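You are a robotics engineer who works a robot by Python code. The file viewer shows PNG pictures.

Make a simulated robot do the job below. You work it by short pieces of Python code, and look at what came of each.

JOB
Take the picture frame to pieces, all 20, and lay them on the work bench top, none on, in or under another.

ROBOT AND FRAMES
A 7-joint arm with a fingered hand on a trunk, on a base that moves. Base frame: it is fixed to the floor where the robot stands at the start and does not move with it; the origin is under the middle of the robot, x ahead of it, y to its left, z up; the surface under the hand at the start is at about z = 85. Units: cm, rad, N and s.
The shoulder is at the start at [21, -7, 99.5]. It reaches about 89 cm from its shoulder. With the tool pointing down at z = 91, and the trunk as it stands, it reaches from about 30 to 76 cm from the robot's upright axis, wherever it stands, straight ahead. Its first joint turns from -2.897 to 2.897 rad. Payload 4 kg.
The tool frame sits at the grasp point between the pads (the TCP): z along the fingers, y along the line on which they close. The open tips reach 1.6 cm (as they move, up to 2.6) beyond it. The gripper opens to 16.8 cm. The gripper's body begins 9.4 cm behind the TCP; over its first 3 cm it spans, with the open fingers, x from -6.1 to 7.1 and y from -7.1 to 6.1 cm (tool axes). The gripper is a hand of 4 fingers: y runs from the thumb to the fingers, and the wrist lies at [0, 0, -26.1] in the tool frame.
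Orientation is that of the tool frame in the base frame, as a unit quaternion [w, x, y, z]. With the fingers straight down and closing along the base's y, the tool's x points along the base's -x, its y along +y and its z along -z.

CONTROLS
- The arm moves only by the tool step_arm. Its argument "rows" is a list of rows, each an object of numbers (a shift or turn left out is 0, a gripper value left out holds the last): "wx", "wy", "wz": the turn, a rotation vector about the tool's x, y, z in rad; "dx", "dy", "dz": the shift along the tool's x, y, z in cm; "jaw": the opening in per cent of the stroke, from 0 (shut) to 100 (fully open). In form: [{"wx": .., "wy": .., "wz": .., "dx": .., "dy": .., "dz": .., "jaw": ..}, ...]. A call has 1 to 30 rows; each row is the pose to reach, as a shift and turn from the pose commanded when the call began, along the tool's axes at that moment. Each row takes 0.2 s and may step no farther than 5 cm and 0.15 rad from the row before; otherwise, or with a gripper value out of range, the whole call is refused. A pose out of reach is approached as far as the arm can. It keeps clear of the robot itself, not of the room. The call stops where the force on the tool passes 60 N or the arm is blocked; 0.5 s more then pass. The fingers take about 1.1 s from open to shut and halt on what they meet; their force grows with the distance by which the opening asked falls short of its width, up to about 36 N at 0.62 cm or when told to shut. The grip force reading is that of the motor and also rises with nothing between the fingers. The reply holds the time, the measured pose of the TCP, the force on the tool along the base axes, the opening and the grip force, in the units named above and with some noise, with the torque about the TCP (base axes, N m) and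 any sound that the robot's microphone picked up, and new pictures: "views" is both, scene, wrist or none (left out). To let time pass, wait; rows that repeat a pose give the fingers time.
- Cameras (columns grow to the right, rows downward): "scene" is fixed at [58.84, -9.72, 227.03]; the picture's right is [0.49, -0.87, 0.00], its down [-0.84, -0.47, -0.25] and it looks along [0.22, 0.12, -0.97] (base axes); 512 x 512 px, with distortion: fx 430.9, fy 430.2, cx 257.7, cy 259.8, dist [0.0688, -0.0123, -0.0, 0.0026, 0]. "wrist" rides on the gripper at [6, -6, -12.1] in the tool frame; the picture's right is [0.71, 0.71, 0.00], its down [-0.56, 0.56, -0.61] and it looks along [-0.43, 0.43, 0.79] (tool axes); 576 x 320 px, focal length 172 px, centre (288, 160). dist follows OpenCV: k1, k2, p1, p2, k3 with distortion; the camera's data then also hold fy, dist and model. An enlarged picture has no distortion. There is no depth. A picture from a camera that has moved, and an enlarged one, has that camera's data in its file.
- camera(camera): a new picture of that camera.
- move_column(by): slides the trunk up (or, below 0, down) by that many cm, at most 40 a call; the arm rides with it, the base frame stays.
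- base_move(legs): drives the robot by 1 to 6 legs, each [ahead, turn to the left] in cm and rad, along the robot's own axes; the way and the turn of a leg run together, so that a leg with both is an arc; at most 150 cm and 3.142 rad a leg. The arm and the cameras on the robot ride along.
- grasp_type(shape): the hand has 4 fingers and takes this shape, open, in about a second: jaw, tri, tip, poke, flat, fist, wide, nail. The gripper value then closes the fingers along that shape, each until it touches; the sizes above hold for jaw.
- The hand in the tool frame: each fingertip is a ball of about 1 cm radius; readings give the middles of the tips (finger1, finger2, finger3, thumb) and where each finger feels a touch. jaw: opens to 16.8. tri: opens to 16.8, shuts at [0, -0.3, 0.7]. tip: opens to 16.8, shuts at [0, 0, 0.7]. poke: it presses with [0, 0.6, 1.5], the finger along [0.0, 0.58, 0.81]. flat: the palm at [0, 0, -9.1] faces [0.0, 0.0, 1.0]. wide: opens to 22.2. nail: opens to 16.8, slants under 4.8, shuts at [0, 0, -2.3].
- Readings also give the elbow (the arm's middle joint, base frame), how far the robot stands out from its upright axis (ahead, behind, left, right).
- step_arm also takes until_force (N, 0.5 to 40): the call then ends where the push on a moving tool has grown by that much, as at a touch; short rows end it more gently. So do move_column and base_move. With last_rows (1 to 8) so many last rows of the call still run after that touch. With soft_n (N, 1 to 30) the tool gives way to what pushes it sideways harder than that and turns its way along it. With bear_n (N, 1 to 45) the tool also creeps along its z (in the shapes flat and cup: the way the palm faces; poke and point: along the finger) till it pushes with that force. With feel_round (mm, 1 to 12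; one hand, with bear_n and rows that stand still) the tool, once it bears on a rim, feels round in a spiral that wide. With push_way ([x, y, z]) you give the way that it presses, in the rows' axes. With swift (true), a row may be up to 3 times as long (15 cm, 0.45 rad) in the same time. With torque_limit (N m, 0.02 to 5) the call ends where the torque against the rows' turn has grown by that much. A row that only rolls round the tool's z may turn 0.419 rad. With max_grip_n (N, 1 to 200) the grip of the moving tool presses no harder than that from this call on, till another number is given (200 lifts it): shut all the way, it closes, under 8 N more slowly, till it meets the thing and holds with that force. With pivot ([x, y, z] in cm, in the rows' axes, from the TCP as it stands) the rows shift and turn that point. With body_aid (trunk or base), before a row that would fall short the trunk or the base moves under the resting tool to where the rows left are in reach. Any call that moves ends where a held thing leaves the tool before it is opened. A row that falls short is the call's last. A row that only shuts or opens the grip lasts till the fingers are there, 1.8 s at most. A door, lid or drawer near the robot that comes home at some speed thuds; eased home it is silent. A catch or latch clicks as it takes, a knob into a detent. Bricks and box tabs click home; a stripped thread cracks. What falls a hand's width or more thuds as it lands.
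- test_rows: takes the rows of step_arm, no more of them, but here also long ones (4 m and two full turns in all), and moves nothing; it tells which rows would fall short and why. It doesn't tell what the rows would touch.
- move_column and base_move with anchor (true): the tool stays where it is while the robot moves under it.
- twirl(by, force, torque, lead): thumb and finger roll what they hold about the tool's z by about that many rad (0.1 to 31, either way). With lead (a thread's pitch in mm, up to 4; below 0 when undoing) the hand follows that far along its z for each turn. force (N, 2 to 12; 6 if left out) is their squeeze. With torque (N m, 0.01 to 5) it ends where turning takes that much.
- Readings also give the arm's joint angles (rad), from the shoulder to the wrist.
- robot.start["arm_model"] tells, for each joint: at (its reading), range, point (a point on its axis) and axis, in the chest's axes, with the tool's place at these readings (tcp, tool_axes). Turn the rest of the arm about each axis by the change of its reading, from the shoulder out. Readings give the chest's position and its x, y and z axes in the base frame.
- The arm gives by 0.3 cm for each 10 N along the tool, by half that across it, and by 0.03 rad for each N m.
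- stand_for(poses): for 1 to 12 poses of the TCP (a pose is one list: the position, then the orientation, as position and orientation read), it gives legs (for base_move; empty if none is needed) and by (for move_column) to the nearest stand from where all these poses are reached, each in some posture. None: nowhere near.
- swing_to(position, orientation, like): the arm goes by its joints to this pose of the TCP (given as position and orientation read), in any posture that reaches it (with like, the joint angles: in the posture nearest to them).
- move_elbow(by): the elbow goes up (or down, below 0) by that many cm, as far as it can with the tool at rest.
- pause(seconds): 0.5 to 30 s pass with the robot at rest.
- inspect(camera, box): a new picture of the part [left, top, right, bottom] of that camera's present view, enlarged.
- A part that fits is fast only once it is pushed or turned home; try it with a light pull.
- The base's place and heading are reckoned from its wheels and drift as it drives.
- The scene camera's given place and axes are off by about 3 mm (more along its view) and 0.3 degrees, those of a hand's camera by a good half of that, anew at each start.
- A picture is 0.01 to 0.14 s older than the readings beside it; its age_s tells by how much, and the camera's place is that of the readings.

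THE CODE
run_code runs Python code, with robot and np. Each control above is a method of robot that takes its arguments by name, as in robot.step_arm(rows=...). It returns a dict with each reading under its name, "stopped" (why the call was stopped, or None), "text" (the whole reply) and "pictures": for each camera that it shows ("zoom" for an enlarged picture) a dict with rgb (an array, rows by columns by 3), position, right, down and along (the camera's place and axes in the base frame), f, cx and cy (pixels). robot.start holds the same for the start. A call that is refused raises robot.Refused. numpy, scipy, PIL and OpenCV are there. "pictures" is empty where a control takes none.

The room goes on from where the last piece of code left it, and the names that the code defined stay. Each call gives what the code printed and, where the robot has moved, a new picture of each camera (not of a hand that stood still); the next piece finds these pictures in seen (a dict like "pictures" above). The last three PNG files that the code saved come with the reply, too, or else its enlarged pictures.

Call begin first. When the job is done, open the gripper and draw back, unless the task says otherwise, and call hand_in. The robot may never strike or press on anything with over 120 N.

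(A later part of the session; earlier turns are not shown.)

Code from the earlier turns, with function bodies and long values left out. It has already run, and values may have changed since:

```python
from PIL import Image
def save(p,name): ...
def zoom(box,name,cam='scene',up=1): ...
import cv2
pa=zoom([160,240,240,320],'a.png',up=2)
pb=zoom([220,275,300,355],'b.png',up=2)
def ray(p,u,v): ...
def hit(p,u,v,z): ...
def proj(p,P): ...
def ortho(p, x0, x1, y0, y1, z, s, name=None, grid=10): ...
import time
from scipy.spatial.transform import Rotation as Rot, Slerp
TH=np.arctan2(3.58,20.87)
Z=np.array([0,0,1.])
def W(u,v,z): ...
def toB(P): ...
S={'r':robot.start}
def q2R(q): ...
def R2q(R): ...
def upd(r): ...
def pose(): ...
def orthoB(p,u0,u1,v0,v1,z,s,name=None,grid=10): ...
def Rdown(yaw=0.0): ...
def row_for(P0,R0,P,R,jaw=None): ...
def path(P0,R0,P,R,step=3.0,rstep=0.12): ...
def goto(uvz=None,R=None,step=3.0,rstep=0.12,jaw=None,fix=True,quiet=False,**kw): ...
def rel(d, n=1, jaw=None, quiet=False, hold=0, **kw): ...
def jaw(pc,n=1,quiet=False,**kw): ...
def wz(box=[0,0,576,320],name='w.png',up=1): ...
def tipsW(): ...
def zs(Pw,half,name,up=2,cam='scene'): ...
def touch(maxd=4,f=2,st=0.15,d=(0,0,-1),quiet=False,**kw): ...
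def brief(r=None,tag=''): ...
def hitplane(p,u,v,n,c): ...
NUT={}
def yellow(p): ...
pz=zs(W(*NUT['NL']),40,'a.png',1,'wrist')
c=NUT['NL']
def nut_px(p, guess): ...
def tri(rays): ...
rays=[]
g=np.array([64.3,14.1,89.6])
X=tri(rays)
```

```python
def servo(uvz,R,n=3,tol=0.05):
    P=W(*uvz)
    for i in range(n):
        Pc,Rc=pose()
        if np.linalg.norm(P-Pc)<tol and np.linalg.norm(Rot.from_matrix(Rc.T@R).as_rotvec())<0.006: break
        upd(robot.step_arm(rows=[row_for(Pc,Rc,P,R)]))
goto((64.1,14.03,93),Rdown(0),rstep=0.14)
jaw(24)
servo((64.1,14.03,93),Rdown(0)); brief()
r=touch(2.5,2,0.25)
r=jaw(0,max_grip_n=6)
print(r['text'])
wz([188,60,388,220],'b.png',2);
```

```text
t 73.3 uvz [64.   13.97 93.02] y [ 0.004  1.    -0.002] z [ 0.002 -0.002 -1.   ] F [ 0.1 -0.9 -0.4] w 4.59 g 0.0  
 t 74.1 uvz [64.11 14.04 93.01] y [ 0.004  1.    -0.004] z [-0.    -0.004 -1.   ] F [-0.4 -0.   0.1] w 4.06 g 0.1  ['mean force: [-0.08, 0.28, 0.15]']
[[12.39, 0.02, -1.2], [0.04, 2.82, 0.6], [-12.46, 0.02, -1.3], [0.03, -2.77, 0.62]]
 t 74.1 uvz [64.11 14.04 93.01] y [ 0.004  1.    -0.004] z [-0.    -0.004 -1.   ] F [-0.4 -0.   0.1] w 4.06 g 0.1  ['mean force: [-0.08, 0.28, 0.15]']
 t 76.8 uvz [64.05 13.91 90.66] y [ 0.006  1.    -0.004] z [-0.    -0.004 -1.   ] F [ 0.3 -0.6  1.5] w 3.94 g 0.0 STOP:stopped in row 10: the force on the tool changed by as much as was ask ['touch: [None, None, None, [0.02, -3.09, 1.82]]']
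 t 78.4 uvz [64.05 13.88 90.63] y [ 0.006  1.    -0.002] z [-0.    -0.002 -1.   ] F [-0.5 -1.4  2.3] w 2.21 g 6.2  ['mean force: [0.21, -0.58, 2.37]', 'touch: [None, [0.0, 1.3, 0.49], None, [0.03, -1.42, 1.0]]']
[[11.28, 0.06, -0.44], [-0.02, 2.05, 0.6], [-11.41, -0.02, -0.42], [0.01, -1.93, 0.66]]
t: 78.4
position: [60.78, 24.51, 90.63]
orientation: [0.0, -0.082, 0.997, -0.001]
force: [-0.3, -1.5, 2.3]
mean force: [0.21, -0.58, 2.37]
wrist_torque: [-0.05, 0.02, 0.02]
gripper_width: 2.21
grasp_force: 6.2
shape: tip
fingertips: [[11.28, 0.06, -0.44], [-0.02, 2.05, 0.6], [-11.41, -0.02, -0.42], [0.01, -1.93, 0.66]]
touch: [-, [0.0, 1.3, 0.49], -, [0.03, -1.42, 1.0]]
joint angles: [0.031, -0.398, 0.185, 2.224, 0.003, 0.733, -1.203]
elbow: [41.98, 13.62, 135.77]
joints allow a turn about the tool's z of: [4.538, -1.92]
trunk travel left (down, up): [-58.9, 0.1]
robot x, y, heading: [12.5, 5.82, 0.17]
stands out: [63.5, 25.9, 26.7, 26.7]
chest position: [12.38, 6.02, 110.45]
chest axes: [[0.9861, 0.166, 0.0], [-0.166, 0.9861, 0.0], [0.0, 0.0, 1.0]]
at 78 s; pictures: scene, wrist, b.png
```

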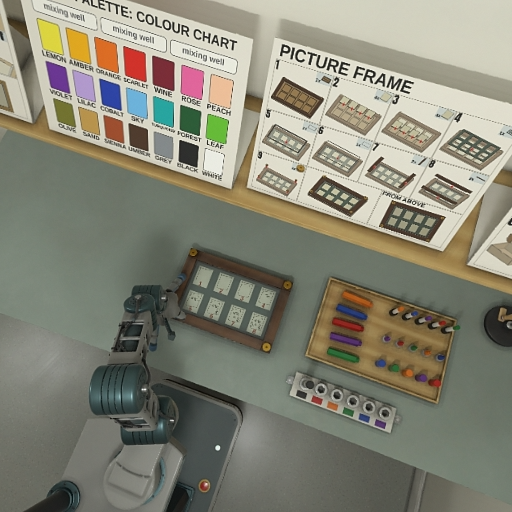

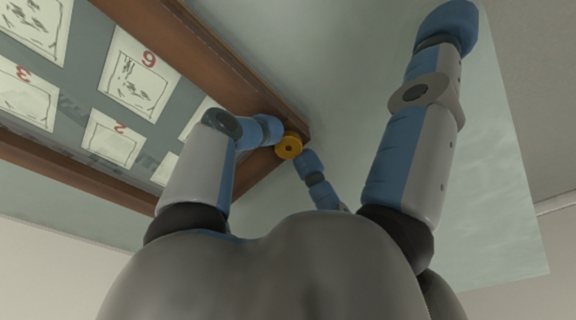

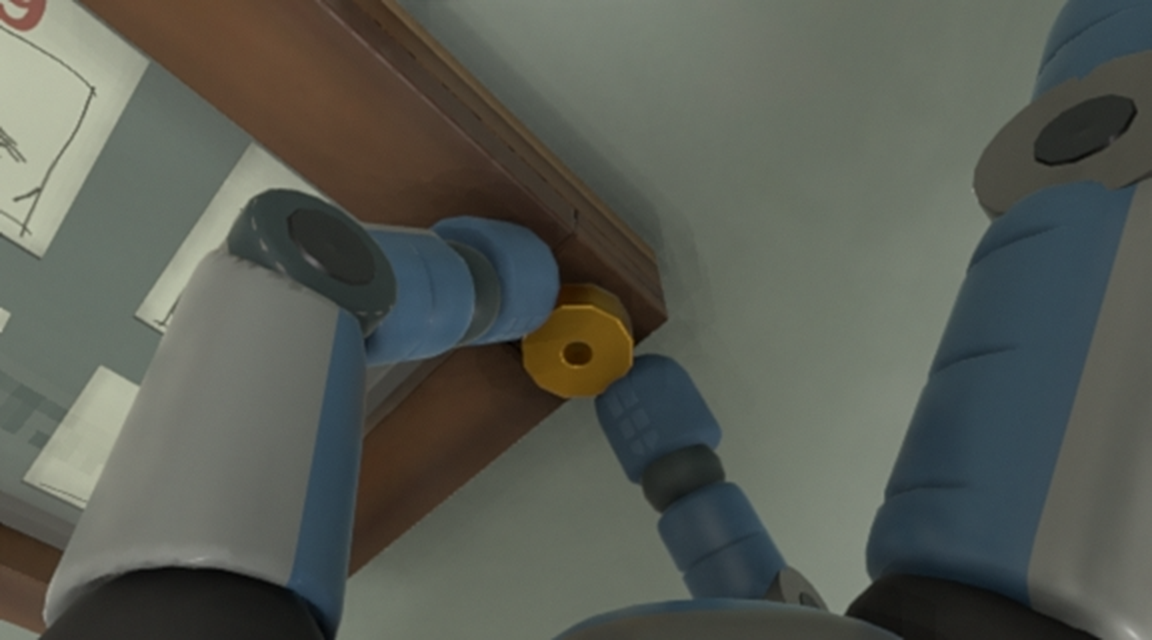

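```python
jaw(20,quiet=True,max_grip_n=200)
servo((64.1,14.0,90.78),Rdown(0)); brief()
r=upd(robot.twirl(by=-3.0,force=8,lead=-1.0)); print(r['text'])
wz([188,60,388,220],'b.png',2);
```

```text
t 81.5 uvz [64.15 13.83 90.75] y [ 0.006  1.    -0.002] z [-0.    -0.002 -1.   ] F [ 0.   0.1 -0.3] w 3.37 g 0.0  
t: 100.5
position: [60.72, 24.6, 90.75]
orientation: [0.001, -0.513, 0.858, 0.001]
force: [0.1, -0.6, 0.5]
mean force: [-0.03, -0.09, -0.32]
wrist_torque: [0.0, 0.0, 0.0]
gripper_width: 3.1
grasp_force: 0.0
shape: tip
fingertips: [[12.3, 0.02, -1.11], [-0.01, 2.4, 0.75], [-12.33, -0.06, -1.13], [0.06, -2.39, 0.6]]
joint angles: [0.171, -0.602, 0.215, 2.178, -0.003, 0.749, -2.051]
elbow: [42.33, 12.03, 135.46]
trunk travel left (down, up): [-58.9, 0.1]
robot x, y, heading: [12.5, 5.82, 0.17]
stands out: [59.8, 25.9, 26.7, 26.7]
chest position: [12.38, 6.03, 110.45]
chest axes: [[0.9861, 0.1659, 0.0], [-0.1659, 0.9861, -0.0001], [0.0, 0.0001, 1.0]]
fingers rolled: -3.002
strokes: 3
at 101 s; pictures: scene, wrist, b.png
```

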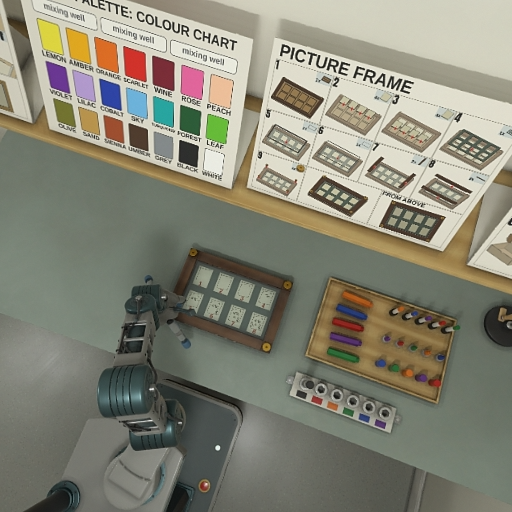

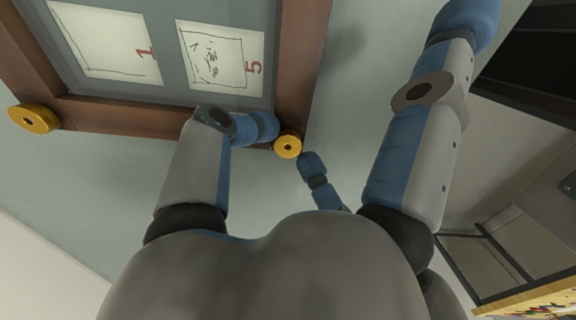

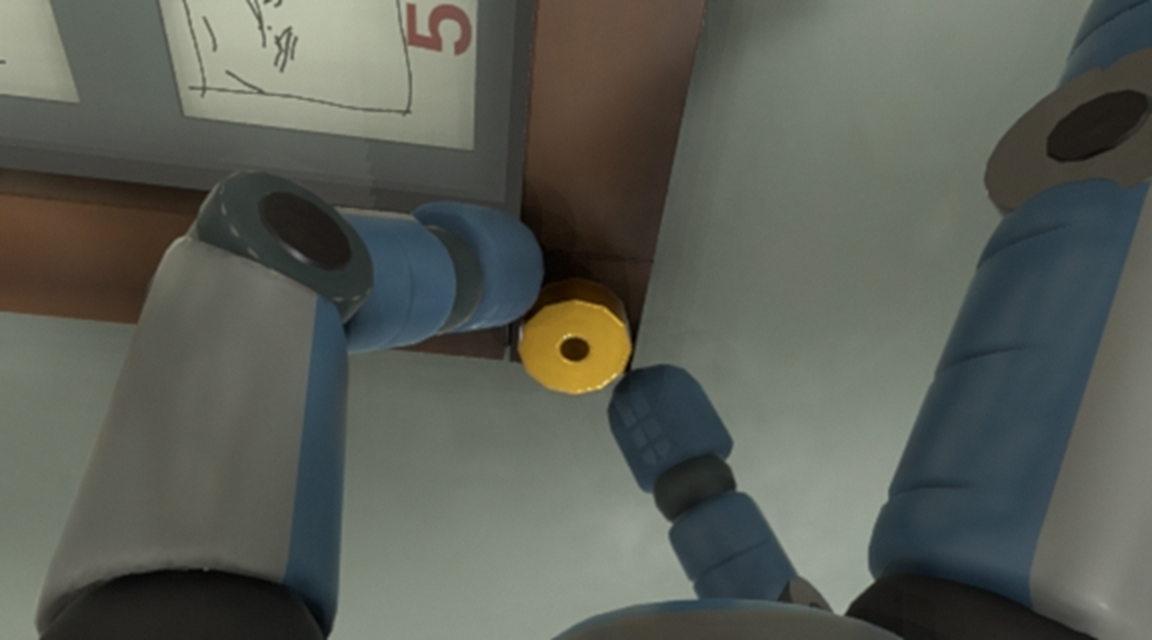

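```python
t0=time.time()
servo((64.1,14.0,90.8),pose()[1])
goto((64.1,14.0,90.8),Rdown(0))
r=upd(robot.twirl(by=-18,force=8,lead=-1.0)); print(r['text']); print(time.time()-t0)
wz([188,60,388,220],'b.png',2);
```

```text
t 105.1 uvz [64.01 13.95 90.73] y [-0.     1.    -0.005] z [ 0.008 -0.005 -1.   ] F [0.1 0.6 0.3] w 3.1 g 0.1  
t: 178.3
position: [60.79, 24.61, 91.01]
orientation: [0.002, 0.775, -0.632, -0.004]
force: [-0.6, 0.6, -0.4]
mean force: [-0.09, -0.08, -0.34]
wrist_torque: [-0.01, 0.03, -0.01]
gripper_width: 3.35
grasp_force: 0.1
shape: tip
fingertips: [[12.34, 0.05, -1.18], [0.03, 2.59, 0.68], [-12.41, -0.06, -1.22], [0.02, -2.6, 0.75]]
joint angles: [0.295, -0.771, 0.253, 2.114, -0.007, 0.778, -2.695]
elbow: [42.88, 11.02, 134.97]
trunk travel left (down, up): [-58.9, 0.1]
robot x, y, heading: [12.5, 5.82, 0.17]
stands out: [59.4, 25.9, 26.7, 26.7]
chest position: [12.38, 6.03, 110.45]
chest axes: [[0.9861, 0.1659, 0.0], [-0.1659, 0.9861, -0.0001], [0.0, 0.0001, 1.0]]
fingers rolled: -17.279
strokes: 7
115.81971764564514
at 178 s; pictures: scene, wrist, b.png
```

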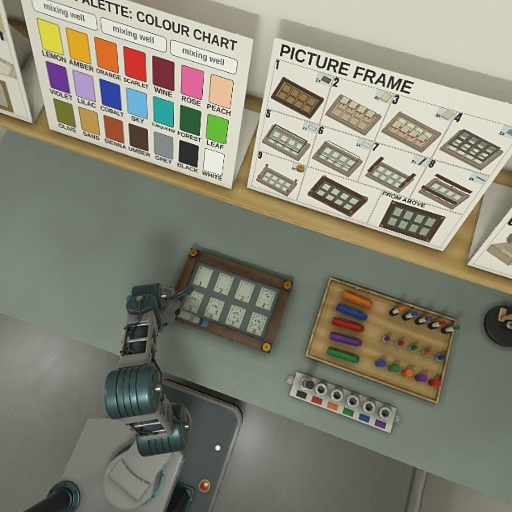

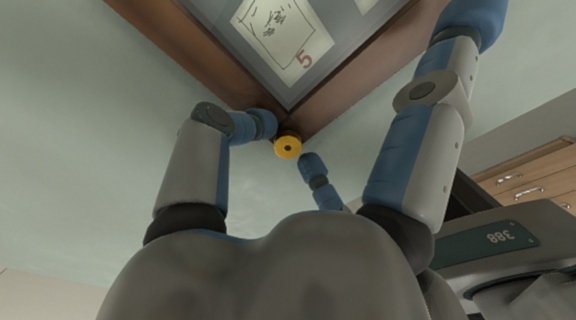

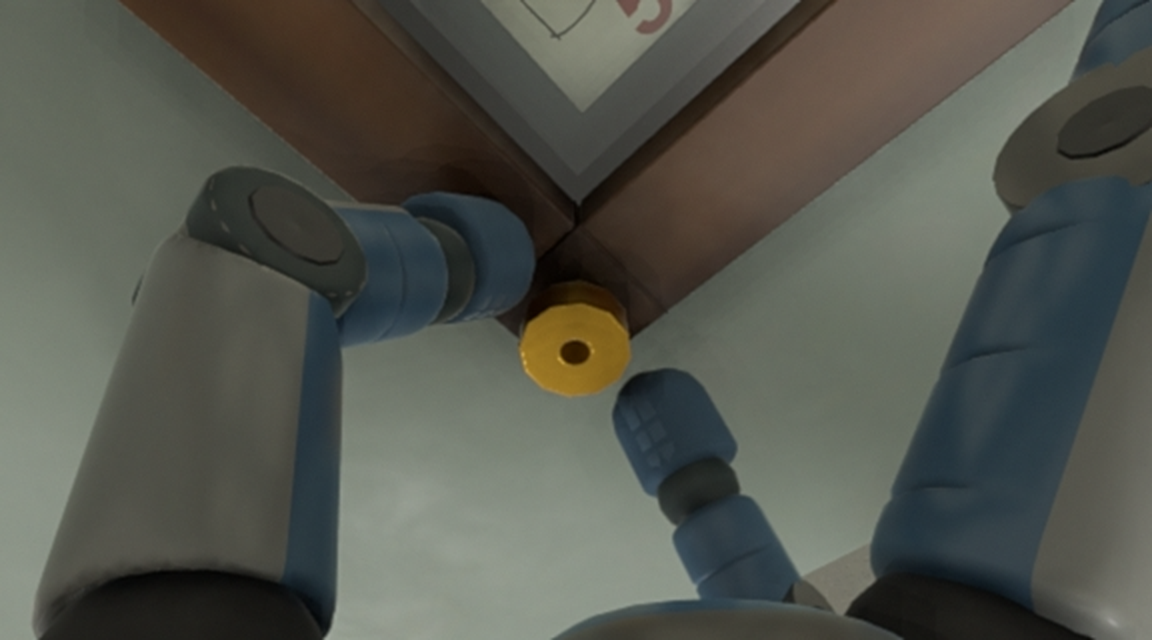

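```python
def nut_h(c):
    pz=zs(W(c[0],c[1],pose()[0][2]-0.7),30,'b.png',1,'wrist')
    try:
        g=np.array([c[0],c[1],pose()[0][2]-0.7]); q,rr=nut_px(pz,g)
        o=np.array(pz['position']); d=W(*q)-o; d/=np.linalg.norm(d)
        X=tri([(o,d),(W(c[0],c[1],0),Z)]); print('nut top',toB(X).round(2))
    except Exception as e: print('no bore',e)
nut_h((64.11,14.03))
r=upd(robot.twirl(by=-22,force=8,lead=-1.0)); brief()
nut_h((64.11,14.03))
```

```text
nut top [64.06 13.98 90.64]
 t 208.5 uvz [64.1  14.05 91.39] y [-1.    -0.03   0.002] z [-0.002  0.006 -1.   ] F [-0.6  0.3  0.7] w 2.24 g 7.6 STOP:it has come off its thread and is still held ['touch: [None, [0.14, 1.26, 0.64], None, [-0.07, -1.19, 0.6]]', 'fingers rolled: -6.283', 'strokes: 3']
nut top [64.13 14.05 91.06]
at 209 s; pictures: scene, wrist, b.png
```

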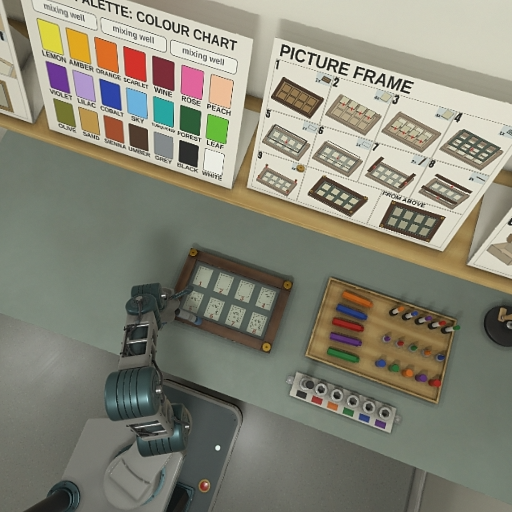

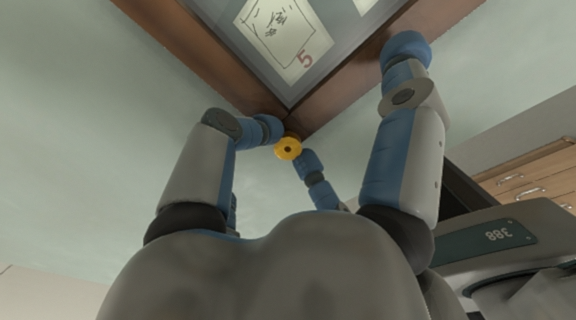

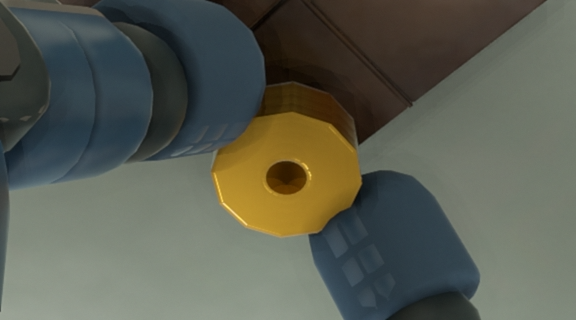

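```python
print(S['r']['fingertips'])
rel((0,0,2.0),5,until_force=4)
rel((0,0,6),3)
P0,R0=pose()
for tgt in [(88,-26,87),(84,-26,87),(80,-26,87),(76,-26,87)]:
    print(tgt,robot.test_rows(rows=[row_for(P0,R0,W(*tgt),Rdown(0))])['text'][:200])
goto((70,-5,100),Rdown(0))
print(S['r']['fingertips'])
zs(W(64.6,13.5,88),22,'a.png',1);
```

```text
[[9.93, 0.01, 0.54], [-0.01, 1.87, 0.61], [-9.86, -0.06, 0.49], [-0.04, -1.93, 0.69]]
 t 209.9 uvz [64.1  14.07 93.46] y [-1.    -0.03   0.002] z [-0.002  0.006 -1.   ] F [ 0.2 -0.5 -0.6] w 2.25 g 35.8  ['touch: [None, [-0.03, 1.32, 0.58], None, [-0.01, -1.15, 0.46]]']
 t 210.9 uvz [64.22 14.07 99.48] y [-1.    -0.03   0.002] z [-0.002  0.006 -1.   ] F [ 0.1  0.8 -1.5] w 2.24 g 36.0  ['touch: [None, [-0.06, 1.33, 0.58], None, [0.02, -1.08, 0.48]]']
(88, -26, 87) would fall short: row 1 (row 1: the arm can't take that pose from this posture; short by 3.9 cm and 0.122 rad; no clear posture reaches the last pose from here; it does with the base 10.0 cm ahead and
(84, -26, 87) every row is in reach
fingertips at the last pose, as now bent (base frame): [[77.4, -13.2, 86.5], [86.8, -9.6, 86.4], [96.7, -9.8, 86.5], [87.4, -13.2, 86.5]]
(80, -26, 87) every row is in reach
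fingertips at the last pose, as now bent (base frame): [[73.5, -13.8, 86.5], [82.8, -10.3, 86.4], [92.8, -10.5, 86.5], [83.4, -13.9, 86.5]]
(76, -26, 87) every row is in reach
fingertips at the last pose, as now bent (base frame): [[69.5, -14.5, 86.5], [78.9, -11.0, 86.4], [88.9, -11.2, 86.5], [79.5, -14.5, 86.5]]
 t 214.7 uvz [ 70.    -4.92 100.12] y [-0.002  1.    -0.   ] z [ 0.004 -0.    -1.   ] F [0.5 0.6 0. ] w 2.24 g 36.0  ['touch: [None, [0.06, 1.33, 0.54], None, [0.01, -1.19, 0.52]]']
[[9.92, -0.01, 0.5], [-0.01, 1.87, 0.61], [-9.64, -0.03, 0.49], [0.04, -1.73, 0.43]]
at 215 s; pictures: scene, wrist, a.png
```

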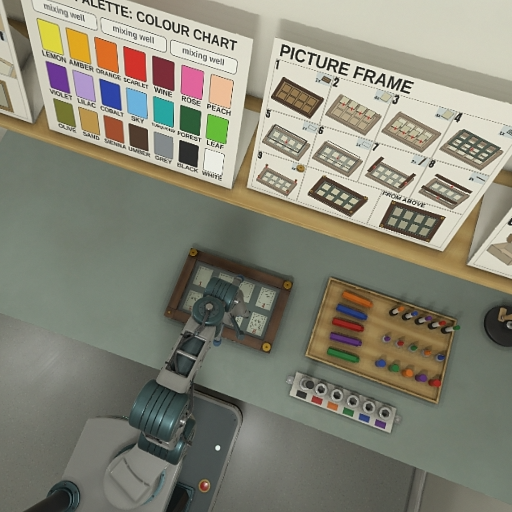

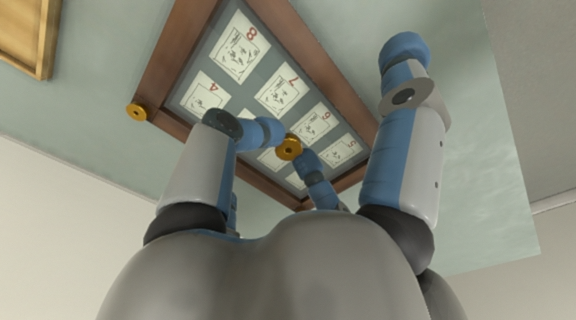

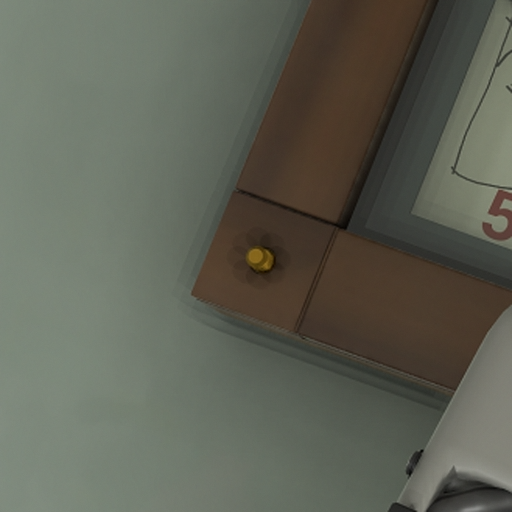

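```python
goto((42,48,100),Rdown(-2.356),rstep=0.14)
p=robot.camera(camera='wrist')['pictures']['wrist']
Image.fromarray(p['rgb']).resize((1152,640),Image.LANCZOS).save('a.png')
print(toB(p['position']))
```

```text
t 219.8 uvz [ 41.85  47.85 100.  ] y [ 0.709 -0.705  0.   ] z [ 0.  0. -1.] F [-0.5 -0.1 -0.7] w 2.26 g 36.1  ['touch: [None, [0.0, 1.24, 0.56], None, [0.01, -1.19, 0.53]]']
[ 41.97379268  56.364961   112.08      ]
at 220 s; pictures: scene, wrist, a.png
```

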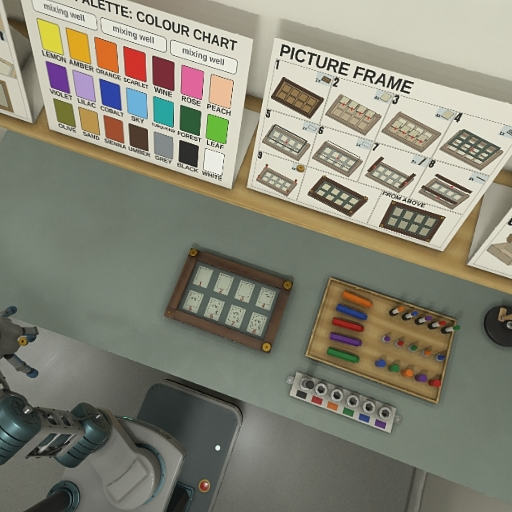

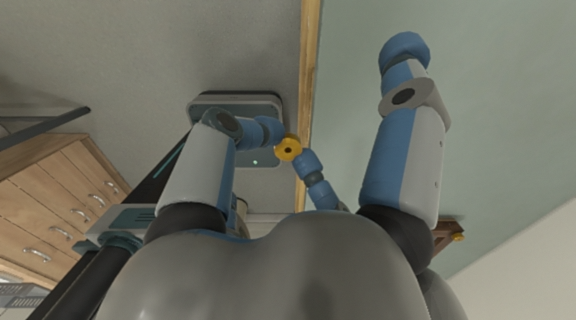

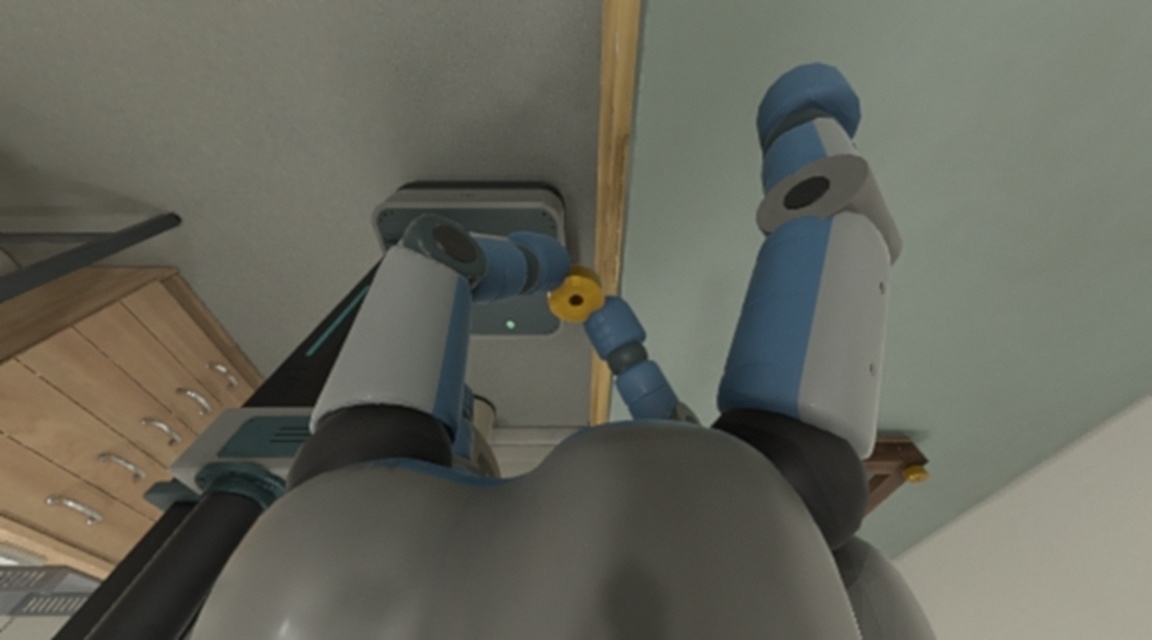

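```python
goto((62,15,104),Rdown(0),rstep=0.14)
def baseB():
    x,y,h=S['r']['robot x, y, heading']; b=toB([x,y,0]); return np.array([b[0],b[1],h-TH])
r=upd(robot.base_move(legs=[[-7,0],[0,0.55],[8.4,0],[0,-0.55],[7,0]])); brief(); print(baseB())
P0,R0=pose()
for tgt in [(90,29,87),(94.7,-2,87),(94.7,25,87),(85,-19,91)]:
    print(tgt,robot.test_rows(rows=[row_for(P0,R0,W(*tgt),Rdown(0))])['text'][:130])
goto((88,30,92),Rdown(0))
print(S['r']['fingertips'])
```

```text
t 224.2 uvz [ 62.13  14.96 103.85] y [-0.     1.     0.002] z [-0.002  0.002 -1.   ] F [-0.3 -0.5 -1.3] w 2.26 g 36.5  ['touch: [None, [0.02, 1.13, 0.54], None, [-0.11, -1.15, 0.47]]']
 t 230.0 uvz [ 68.97  19.75 103.91] y [-0.01  1.   -0.  ] z [ 0.004 -0.    -1.   ] F [-0.5 -0.2 -0.1] w 2.26 g 36.4  ['touch: [None, [-0.02, 1.21, 0.47], None, [0.01, -1.18, 0.55]]']
[20.80314513  8.30235825  0.00311533]
(90, 29, 87) every row is in reach
fingertips at the last pose, as now bent (base frame): [[74.1, 42.2, 86.5], [83.5, 45.6, 86.5], [93.5, 45.5,
(94.7, -2, 87) every row is in reach
fingertips at the last pose, as now bent (base frame): [[84.0, 12.5, 86.5], [93.4, 15.9, 86.5], [103.3, 15.8
(94.7, 25, 87) every row is in reach
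fingertips at the last pose, as now bent (base frame): [[79.4, 39.1, 86.5], [88.8, 42.5, 86.5], [98.8, 42.4,
(85, -19, 91) every row is in reach
fingertips at the last pose, as now bent (base frame): [[77.3, -5.9, 90.5], [86.7, -2.5, 90.5], [96.6, -2.6,
 t 232.9 uvz [87.97 30.06 91.93] y [-0.     1.    -0.004] z [-0.004 -0.004 -1.   ] F [-0.3 -0.  -0.8] w 2.26 g 35.7  ['touch: [None, [0.03, 1.24, 0.61], None, [-0.06, -1.26, 0.49]]']
[[9.92, -0.01, 0.5], [0.0, 1.74, 0.55], [-9.64, -0.03, 0.49], [0.01, -1.71, 0.5]]
at 233 s; pictures: scene, wrist
```

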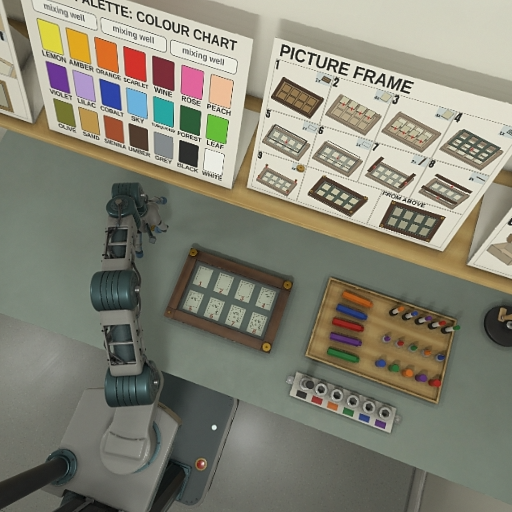

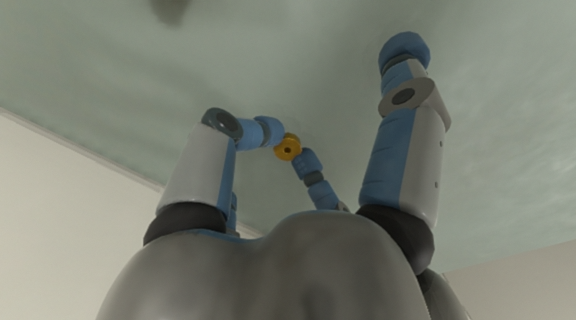

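```python
def put_nut(u,v,yaw=0):
    goto((u,v,95),Rdown(yaw),rstep=0.14,quiet=True,fix=False)
    goto((u,v,87.8),Rdown(yaw),step=2,quiet=True)
    touch(2,2,0.12)
    jaw(22,quiet=True)
    rel((0,0,2),3,quiet=True); 
    pz=zs(W(u,v,86),40,'n.png',1,'wrist')
    rel((0,0,8),3)
put_nut(89,30)
jaw(28,quiet=True)
def find_nut(g,yaws=(0,)):
    out=[]
    for yaw in yaws:
        goto((g[0],g[1],94.5),Rdown(yaw),rstep=0.14,quiet=True)
        pz=zs(W(*g),40,'a.png',1,'wrist')
        try:
            c,rr=nut_px(pz,g); print(yaw,c.round(2),round(rr,2)); out.append(c)
        except Exception as e: print('fail',yaw)
    orthoB(pz,g[0]-3,g[0]+3,g[1]-3,g[1]+3,g[2],80,'b.png',grid=1)
    return np.mean(out,0)
c=find_nut(np.array([85.0,14.0,90.1]),(-1.5,0))
```

```text
t 238.4 uvz [89.11 30.03 86.63] y [ 0.006  1.    -0.   ] z [ 0.004 -0.    -1.   ] F [-0.7  0.4  0.1] w 2.26 g 35.8 STOP:stopped in row 11: the force on the tool changed by as much as was ask ['touch: [None, [0.05, 1.22, 0.49], None, [0.04, -1.18, 0.64]]']
 t 242.2 uvz [89.1  29.86 96.55] y [ 0.006  1.    -0.   ] z [ 0.004 -0.    -1.   ] F [-0.3 -0.1  0.5] w 3.81 g 0.1  
-1.5 [85.02 14.24 90.1 ] 0.37
0 [85.   14.32 90.1 ] 0.36
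at 249 s; pictures: scene, wrist, n.png, a.png, b.png
```

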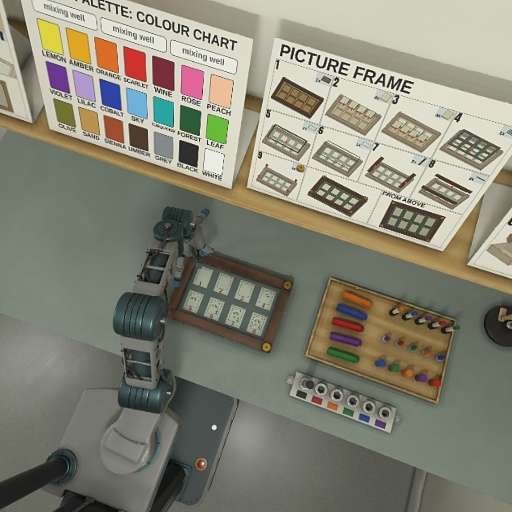

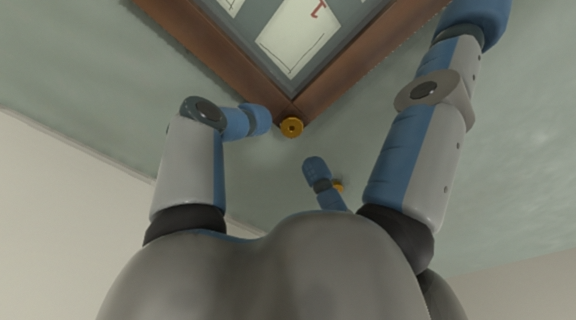

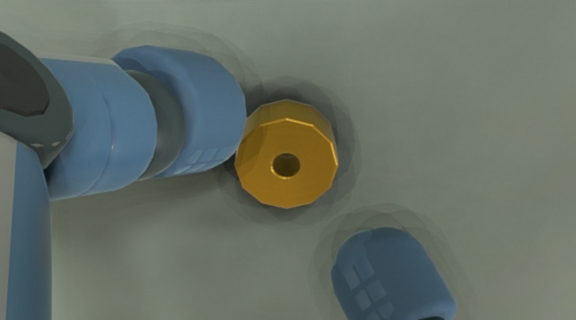

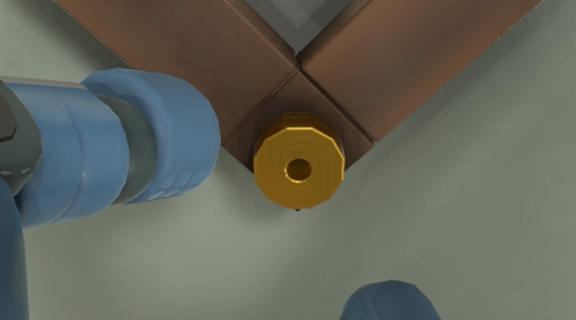

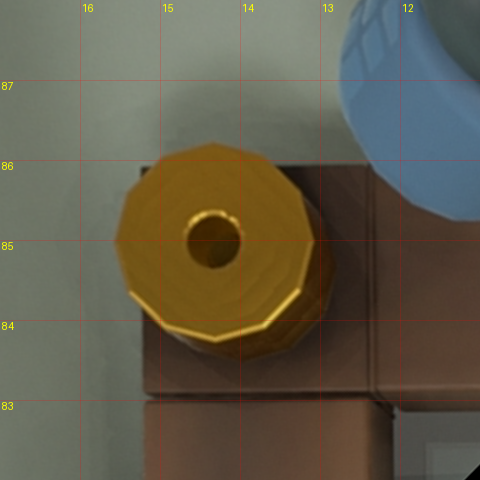

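```python
def undo(c):
    jaw(24,quiet=True)
    goto((c[0],c[1],92.5),Rdown(0),quiet=True); servo((c[0],c[1],92.5),Rdown(0))
    touch(1.6,2,0.2)
    servo((c[0],c[1],90.8),Rdown(0)); brief()
    r=upd(robot.twirl(by=-31,force=8,lead=-1.0)); brief()
    return r
r=undo((85.0,14.27))
wz([188,60,388,220],'b.png',1);
```

```text
t 254.3 uvz [85.04 14.37 90.85] y [-0.006  1.     0.002] z [-0.002  0.002 -1.   ] F [-0.8  1.2 -0.2] w 3.96 g 0.0  
 t 255.9 uvz [85.16 14.23 90.77] y [ 0.002  1.    -0.004] z [ 0.002 -0.004 -1.   ] F [ 0.2 -0.3  0.3] w 3.96 g 0.1  
 t 328.4 uvz [84.78 14.41 90.99] y [-0.988  0.152 -0.003] z [ 0.002 -0.006 -1.   ] F [ 0.5  0.6 -0.3] w 3.09 g 0.1  ['mean force: [-0.15, -0.1, -0.37]', 'fingers rolled: -17.104', 'strokes: 6']
at 328 s; pictures: scene, wrist, b.png
```

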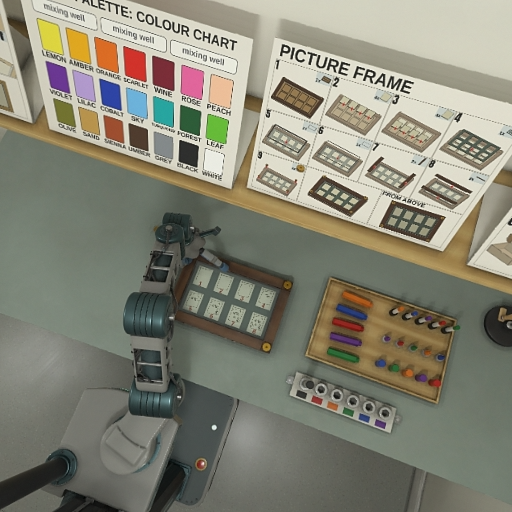

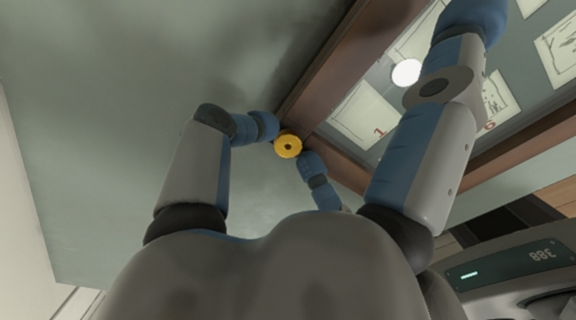

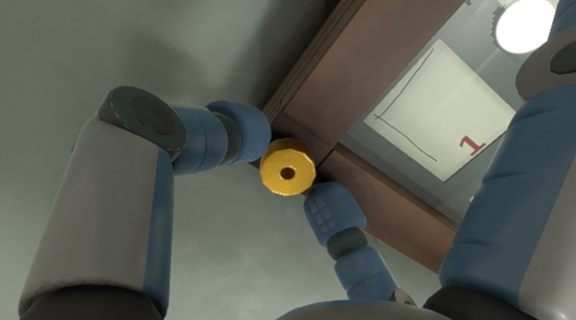

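```python
r=upd(robot.twirl(by=-20,force=8,lead=-1.0)); brief()
wz([188,60,388,220],'b.png',1);
```

```text
t 371.6 uvz [84.78 14.39 91.54] y [-0.948  0.317 -0.004] z [ 0.004 -0.002 -1.   ] F [ 0.1  0.3 -0.2] w 2.14 g 8.2 STOP:it has come off its thread and is still held ['touch: [None, [0.14, 1.21, 0.64], None, [-0.12, -1.27, 0.71]]', 'fingers rolled: -9.25', 'strokes: 4']
at 372 s; pictures: scene, wrist, b.png
```

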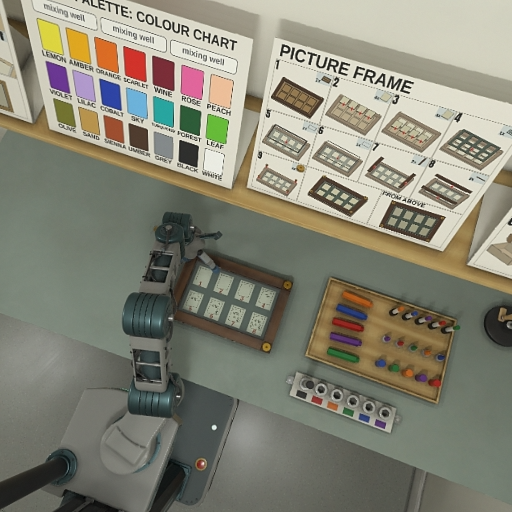

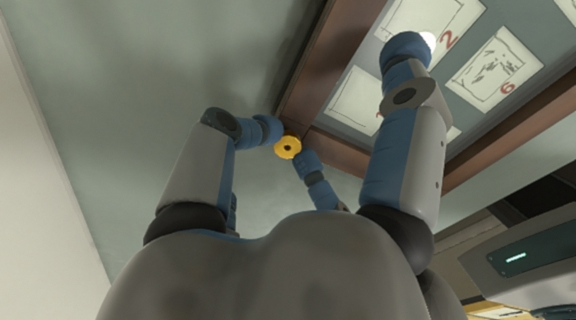

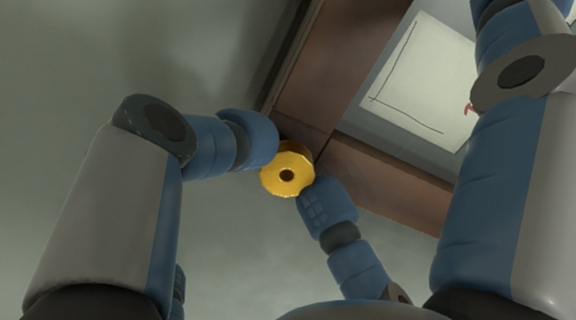

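```python
rel((0,0,2.0),5,until_force=4,max_grip_n=10)
rel((0,0,4),2)
put_nut(84.5,30)
jaw(28,quiet=True)
goto((85,-18.7,97),Rdown(0),quiet=True)
c=find_nut(np.array([85.0,-18.7,90.1]),(-1.5,0))
```

```text
t 372.9 uvz [84.81 14.38 93.69] y [-0.948  0.317 -0.004] z [ 0.004 -0.002 -1.   ] F [ 0.3 -0.7 -1.4] w 2.13 g 9.5  ['touch: [None, [0.0, 1.2, 0.56], None, [-0.03, -1.24, 0.63]]']
 t 373.8 uvz [84.73 14.4  97.7 ] y [-0.948  0.317 -0.004] z [ 0.004 -0.002 -1.   ] F [ 0.3  0.8 -0.3] w 2.13 g 9.7  ['touch: [None, [-0.02, 1.19, 0.62], None, [-0.06, -1.23, 0.61]]']
 t 380.8 uvz [84.55 30.12 86.81] y [-0.002  1.     0.004] z [ 0.004  0.004 -1.   ] F [ 0.5 -0.3  0.7] w 2.17 g 9.4 STOP:stopped in row 13: the force on the tool changed by as much as was ask ['touch: [None, [-0.02, 1.19, 0.64], None, [-0.03, -1.33, 0.58]]']
 t 384.3 uvz [84.53 30.03 96.73] y [-0.002  1.     0.004] z [ 0.004  0.004 -1.   ] F [0.3 0.  0.5] w 3.61 g 0.1  
-1.5 [ 85.07 -18.63  90.1 ] 0.34
0 [ 85.1 -18.5  90.1] 0.34
at 396 s; pictures: scene, wrist, n.png, a.png, b.png
```

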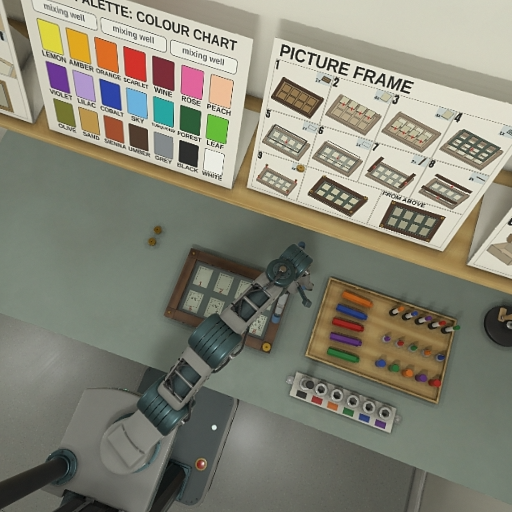

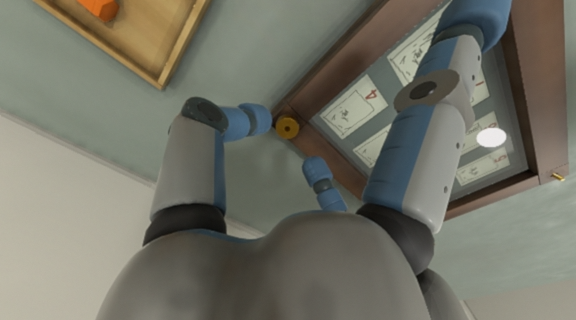

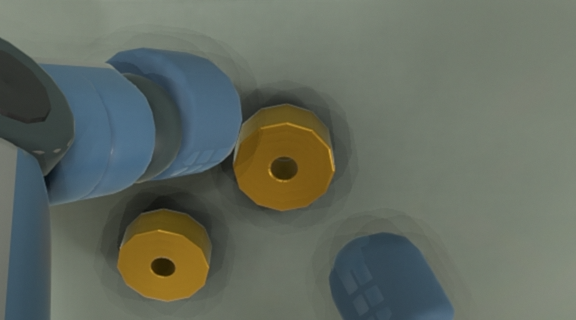

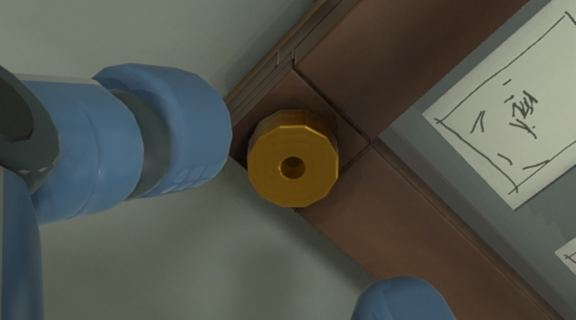

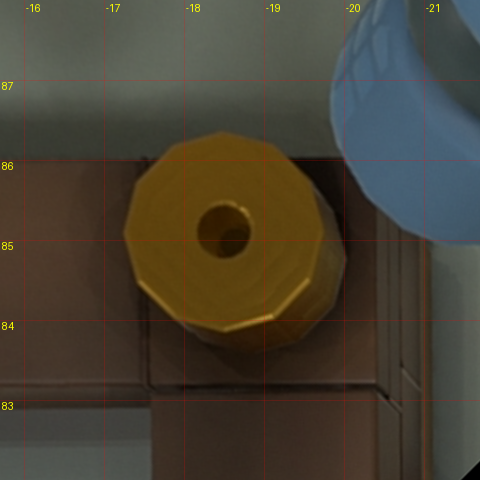

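```python
r=undo((85.05,-18.58))
if not r['stopped']:
    r=upd(robot.twirl(by=-20,force=8,lead=-1.0)); brief()
wz([188,60,388,220],'b.png',1);
```

```text
t 401.2 uvz [ 85.18 -18.52  90.75] y [0.004 1.    0.002] z [ 0.004  0.002 -1.   ] F [-0.1  0.3  0.1] w 4.04 g 0.0  
 t 402.8 uvz [ 85.14 -18.55  90.69] y [ 0.004  1.    -0.006] z [ 0.005 -0.006 -1.   ] F [-0.4 -0.  -0.1] w 4.04 g 0.1  
 t 474.9 uvz [ 85.02 -18.55  90.99] y [-0.655  0.755  0.002] z [-0.001  0.002 -1.   ] F [-0.1 -0.7  0.2] w 3.13 g 0.1  ['mean force: [-0.22, 0.01, -0.29]', 'fingers rolled: -16.406', 'strokes: 6']
 t 518.0 uvz [ 85.13 -18.53  91.36] y [-0.662  0.75   0.009] z [-0.006  0.007 -1.   ] F [0.  0.1 0.1] w 2.01 g 8.0 STOP:it has come off its thread and is still held ['touch: [None, [0.04, 1.23, 0.6], None, [-0.09, -1.23, 0.69]]', 'fingers rolled: -9.425', 'strokes: 4']
at 518 s; pictures: scene, wrist, b.png
```

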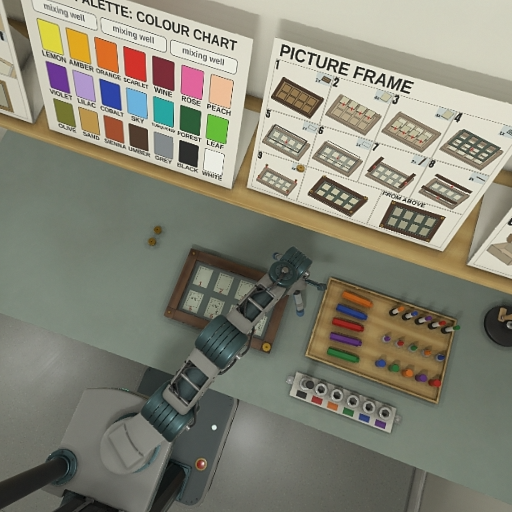

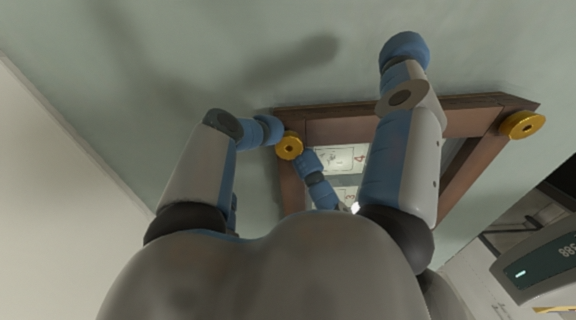

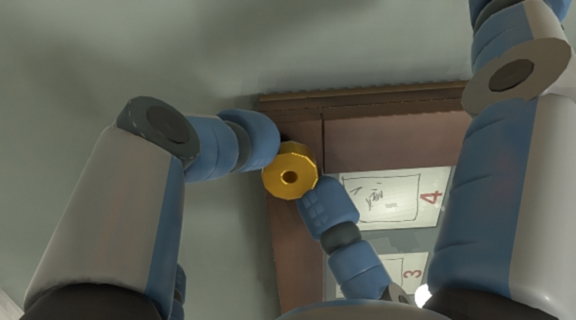

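```python
rel((0,0,2.0),5,until_force=4,max_grip_n=10)
rel((0,0,4),2)
goto((85,10,97),Rdown(0),quiet=True,fix=False)
put_nut(89,24)
jaw(28,quiet=True)
goto((64.2,-18.7,98),Rdown(0),quiet=True)
c=find_nut(np.array([64.15,-18.7,90.1]),(0,))
p=robot.camera(camera='scene')['pictures']['scene']
zoom([275,355,345,425],'c.png');
```

```text
t 519.4 uvz [ 85.17 -18.53  93.5 ] y [-0.662  0.75   0.009] z [-0.006  0.007 -1.   ] F [-0.1 -0.5 -0.4] w 2.14 g 10.2  ['touch: [None, [-0.02, 1.17, 0.68], None, [0.02, -1.18, 0.6]]']
 t 520.3 uvz [ 85.08 -18.53  97.46] y [-0.662  0.75   0.009] z [-0.006  0.007 -1.   ] F [-0.1 -0.2  0.1] w 2.14 g 10.2  ['touch: [None, [-0.03, 1.17, 0.57], None, [-0.02, -1.17, 0.52]]']
 t 528.8 uvz [88.92 23.91 86.62] y [0.006 1.    0.002] z [ 0.002  0.002 -1.   ] F [-0.1 -0.3  0.1] w 2.14 g 9.7 STOP:stopped in row 11: the force on the tool changed by as much as was ask ['touch: [None, [0.05, 1.2, 0.58], None, [0.03, -1.28, 0.61]]']
 t 532.3 uvz [89.21 23.99 96.7 ] y [0.006 1.    0.002] z [ 0.002  0.002 -1.   ] F [-0.5  0.2 -0.1] w 3.71 g 0.0  
0 [ 64.24 -18.56  90.1 ] 0.35
at 539 s; pictures: scene, wrist, a.png, b.png, c.png
```

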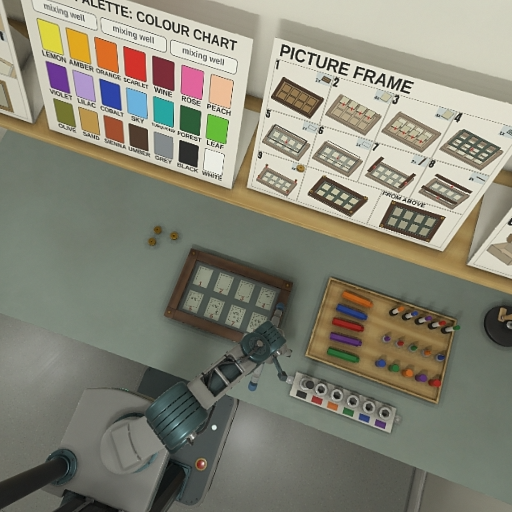

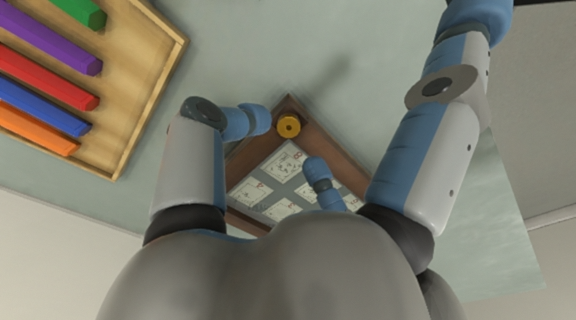

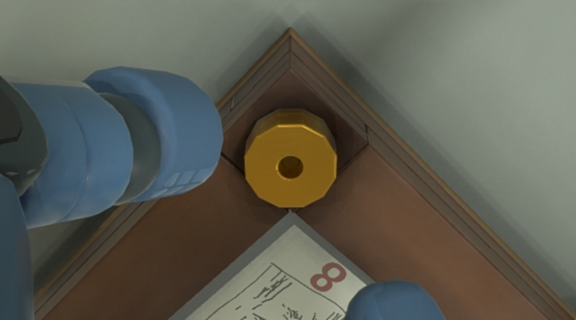

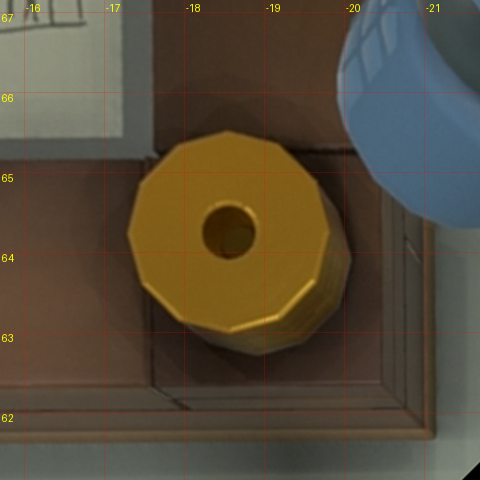

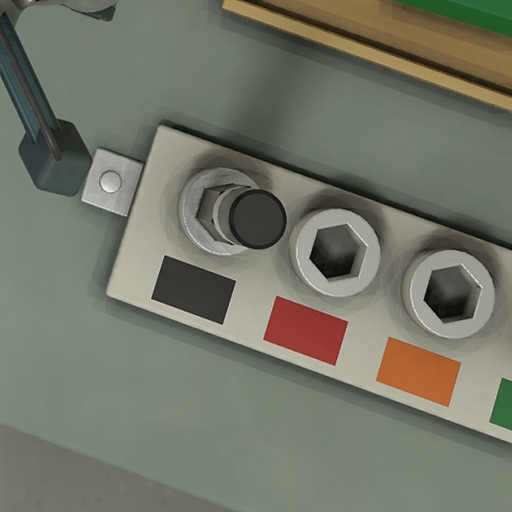

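```python
pz=zoom([275,355,345,425],'c.png')
off=np.array([64.2,-18.6,0])-np.array([*toB(hit(pb,594/2-.25,919/2-.25,90.1))[:2],0]); print('offset',off)
for z in (87,89,91,93):
    a=toB(hit(pz,220,211,z))+off; print(z,'socket',a.round(1),np.linalg.norm(a[:2]-[64.2,-18.6]).round(1))
for z in (96,99,102,105):
    a=toB(hit(pz,258,218,z))+off; print(z,'pen top',a.round(1),np.linalg.norm(a[:2]-[64.2,-18.6]).round(1))
for z in (86,88,90):
    a=toB(hit(pz,160,126,z))+off; print(z,'corner',a.round(1),np.linalg.norm(a[:2]-[64.2,-18.6]).round(1))
goto((64.2,-16,98),Rdown(-2.0),rstep=0.14)
p=robot.camera(camera='wrist')['pictures']['wrist']
Image.fromarray(p['rgb']).resize((1152,640),Image.LANCZOS).save('a.png')
```

```text
offset [-0.40572426  0.86107256  0.        ]
87 socket [ 57.9 -33.5  87. ] 16.2
89 socket [ 57.8 -33.3  89. ] 16.0
91 socket [ 57.8 -33.1  91. ] 15.9
93 socket [ 57.8 -32.9  93. ] 15.7
96 pen top [ 58.  -34.1  96. ] 16.7
99 pen top [ 57.9 -33.7  99. ] 16.4
102 pen top [ 57.9 -33.4 102. ] 16.1
105 pen top [ 57.9 -33.  105. ] 15.8
86 corner [ 60.4 -30.1  86. ] 12.1
88 corner [ 60.3 -30.   88. ] 12.0
90 corner [ 60.2 -29.8  90. ] 11.9
 t 542.9 uvz [ 63.91 -16.14  97.92] y [ 0.91  -0.414  0.   ] z [ 0.  0. -1.] F [-0.3  0.8 -1.1] w 4.65 g 0.1
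at 543 s; pictures: scene, wrist, c.png, a.png
```

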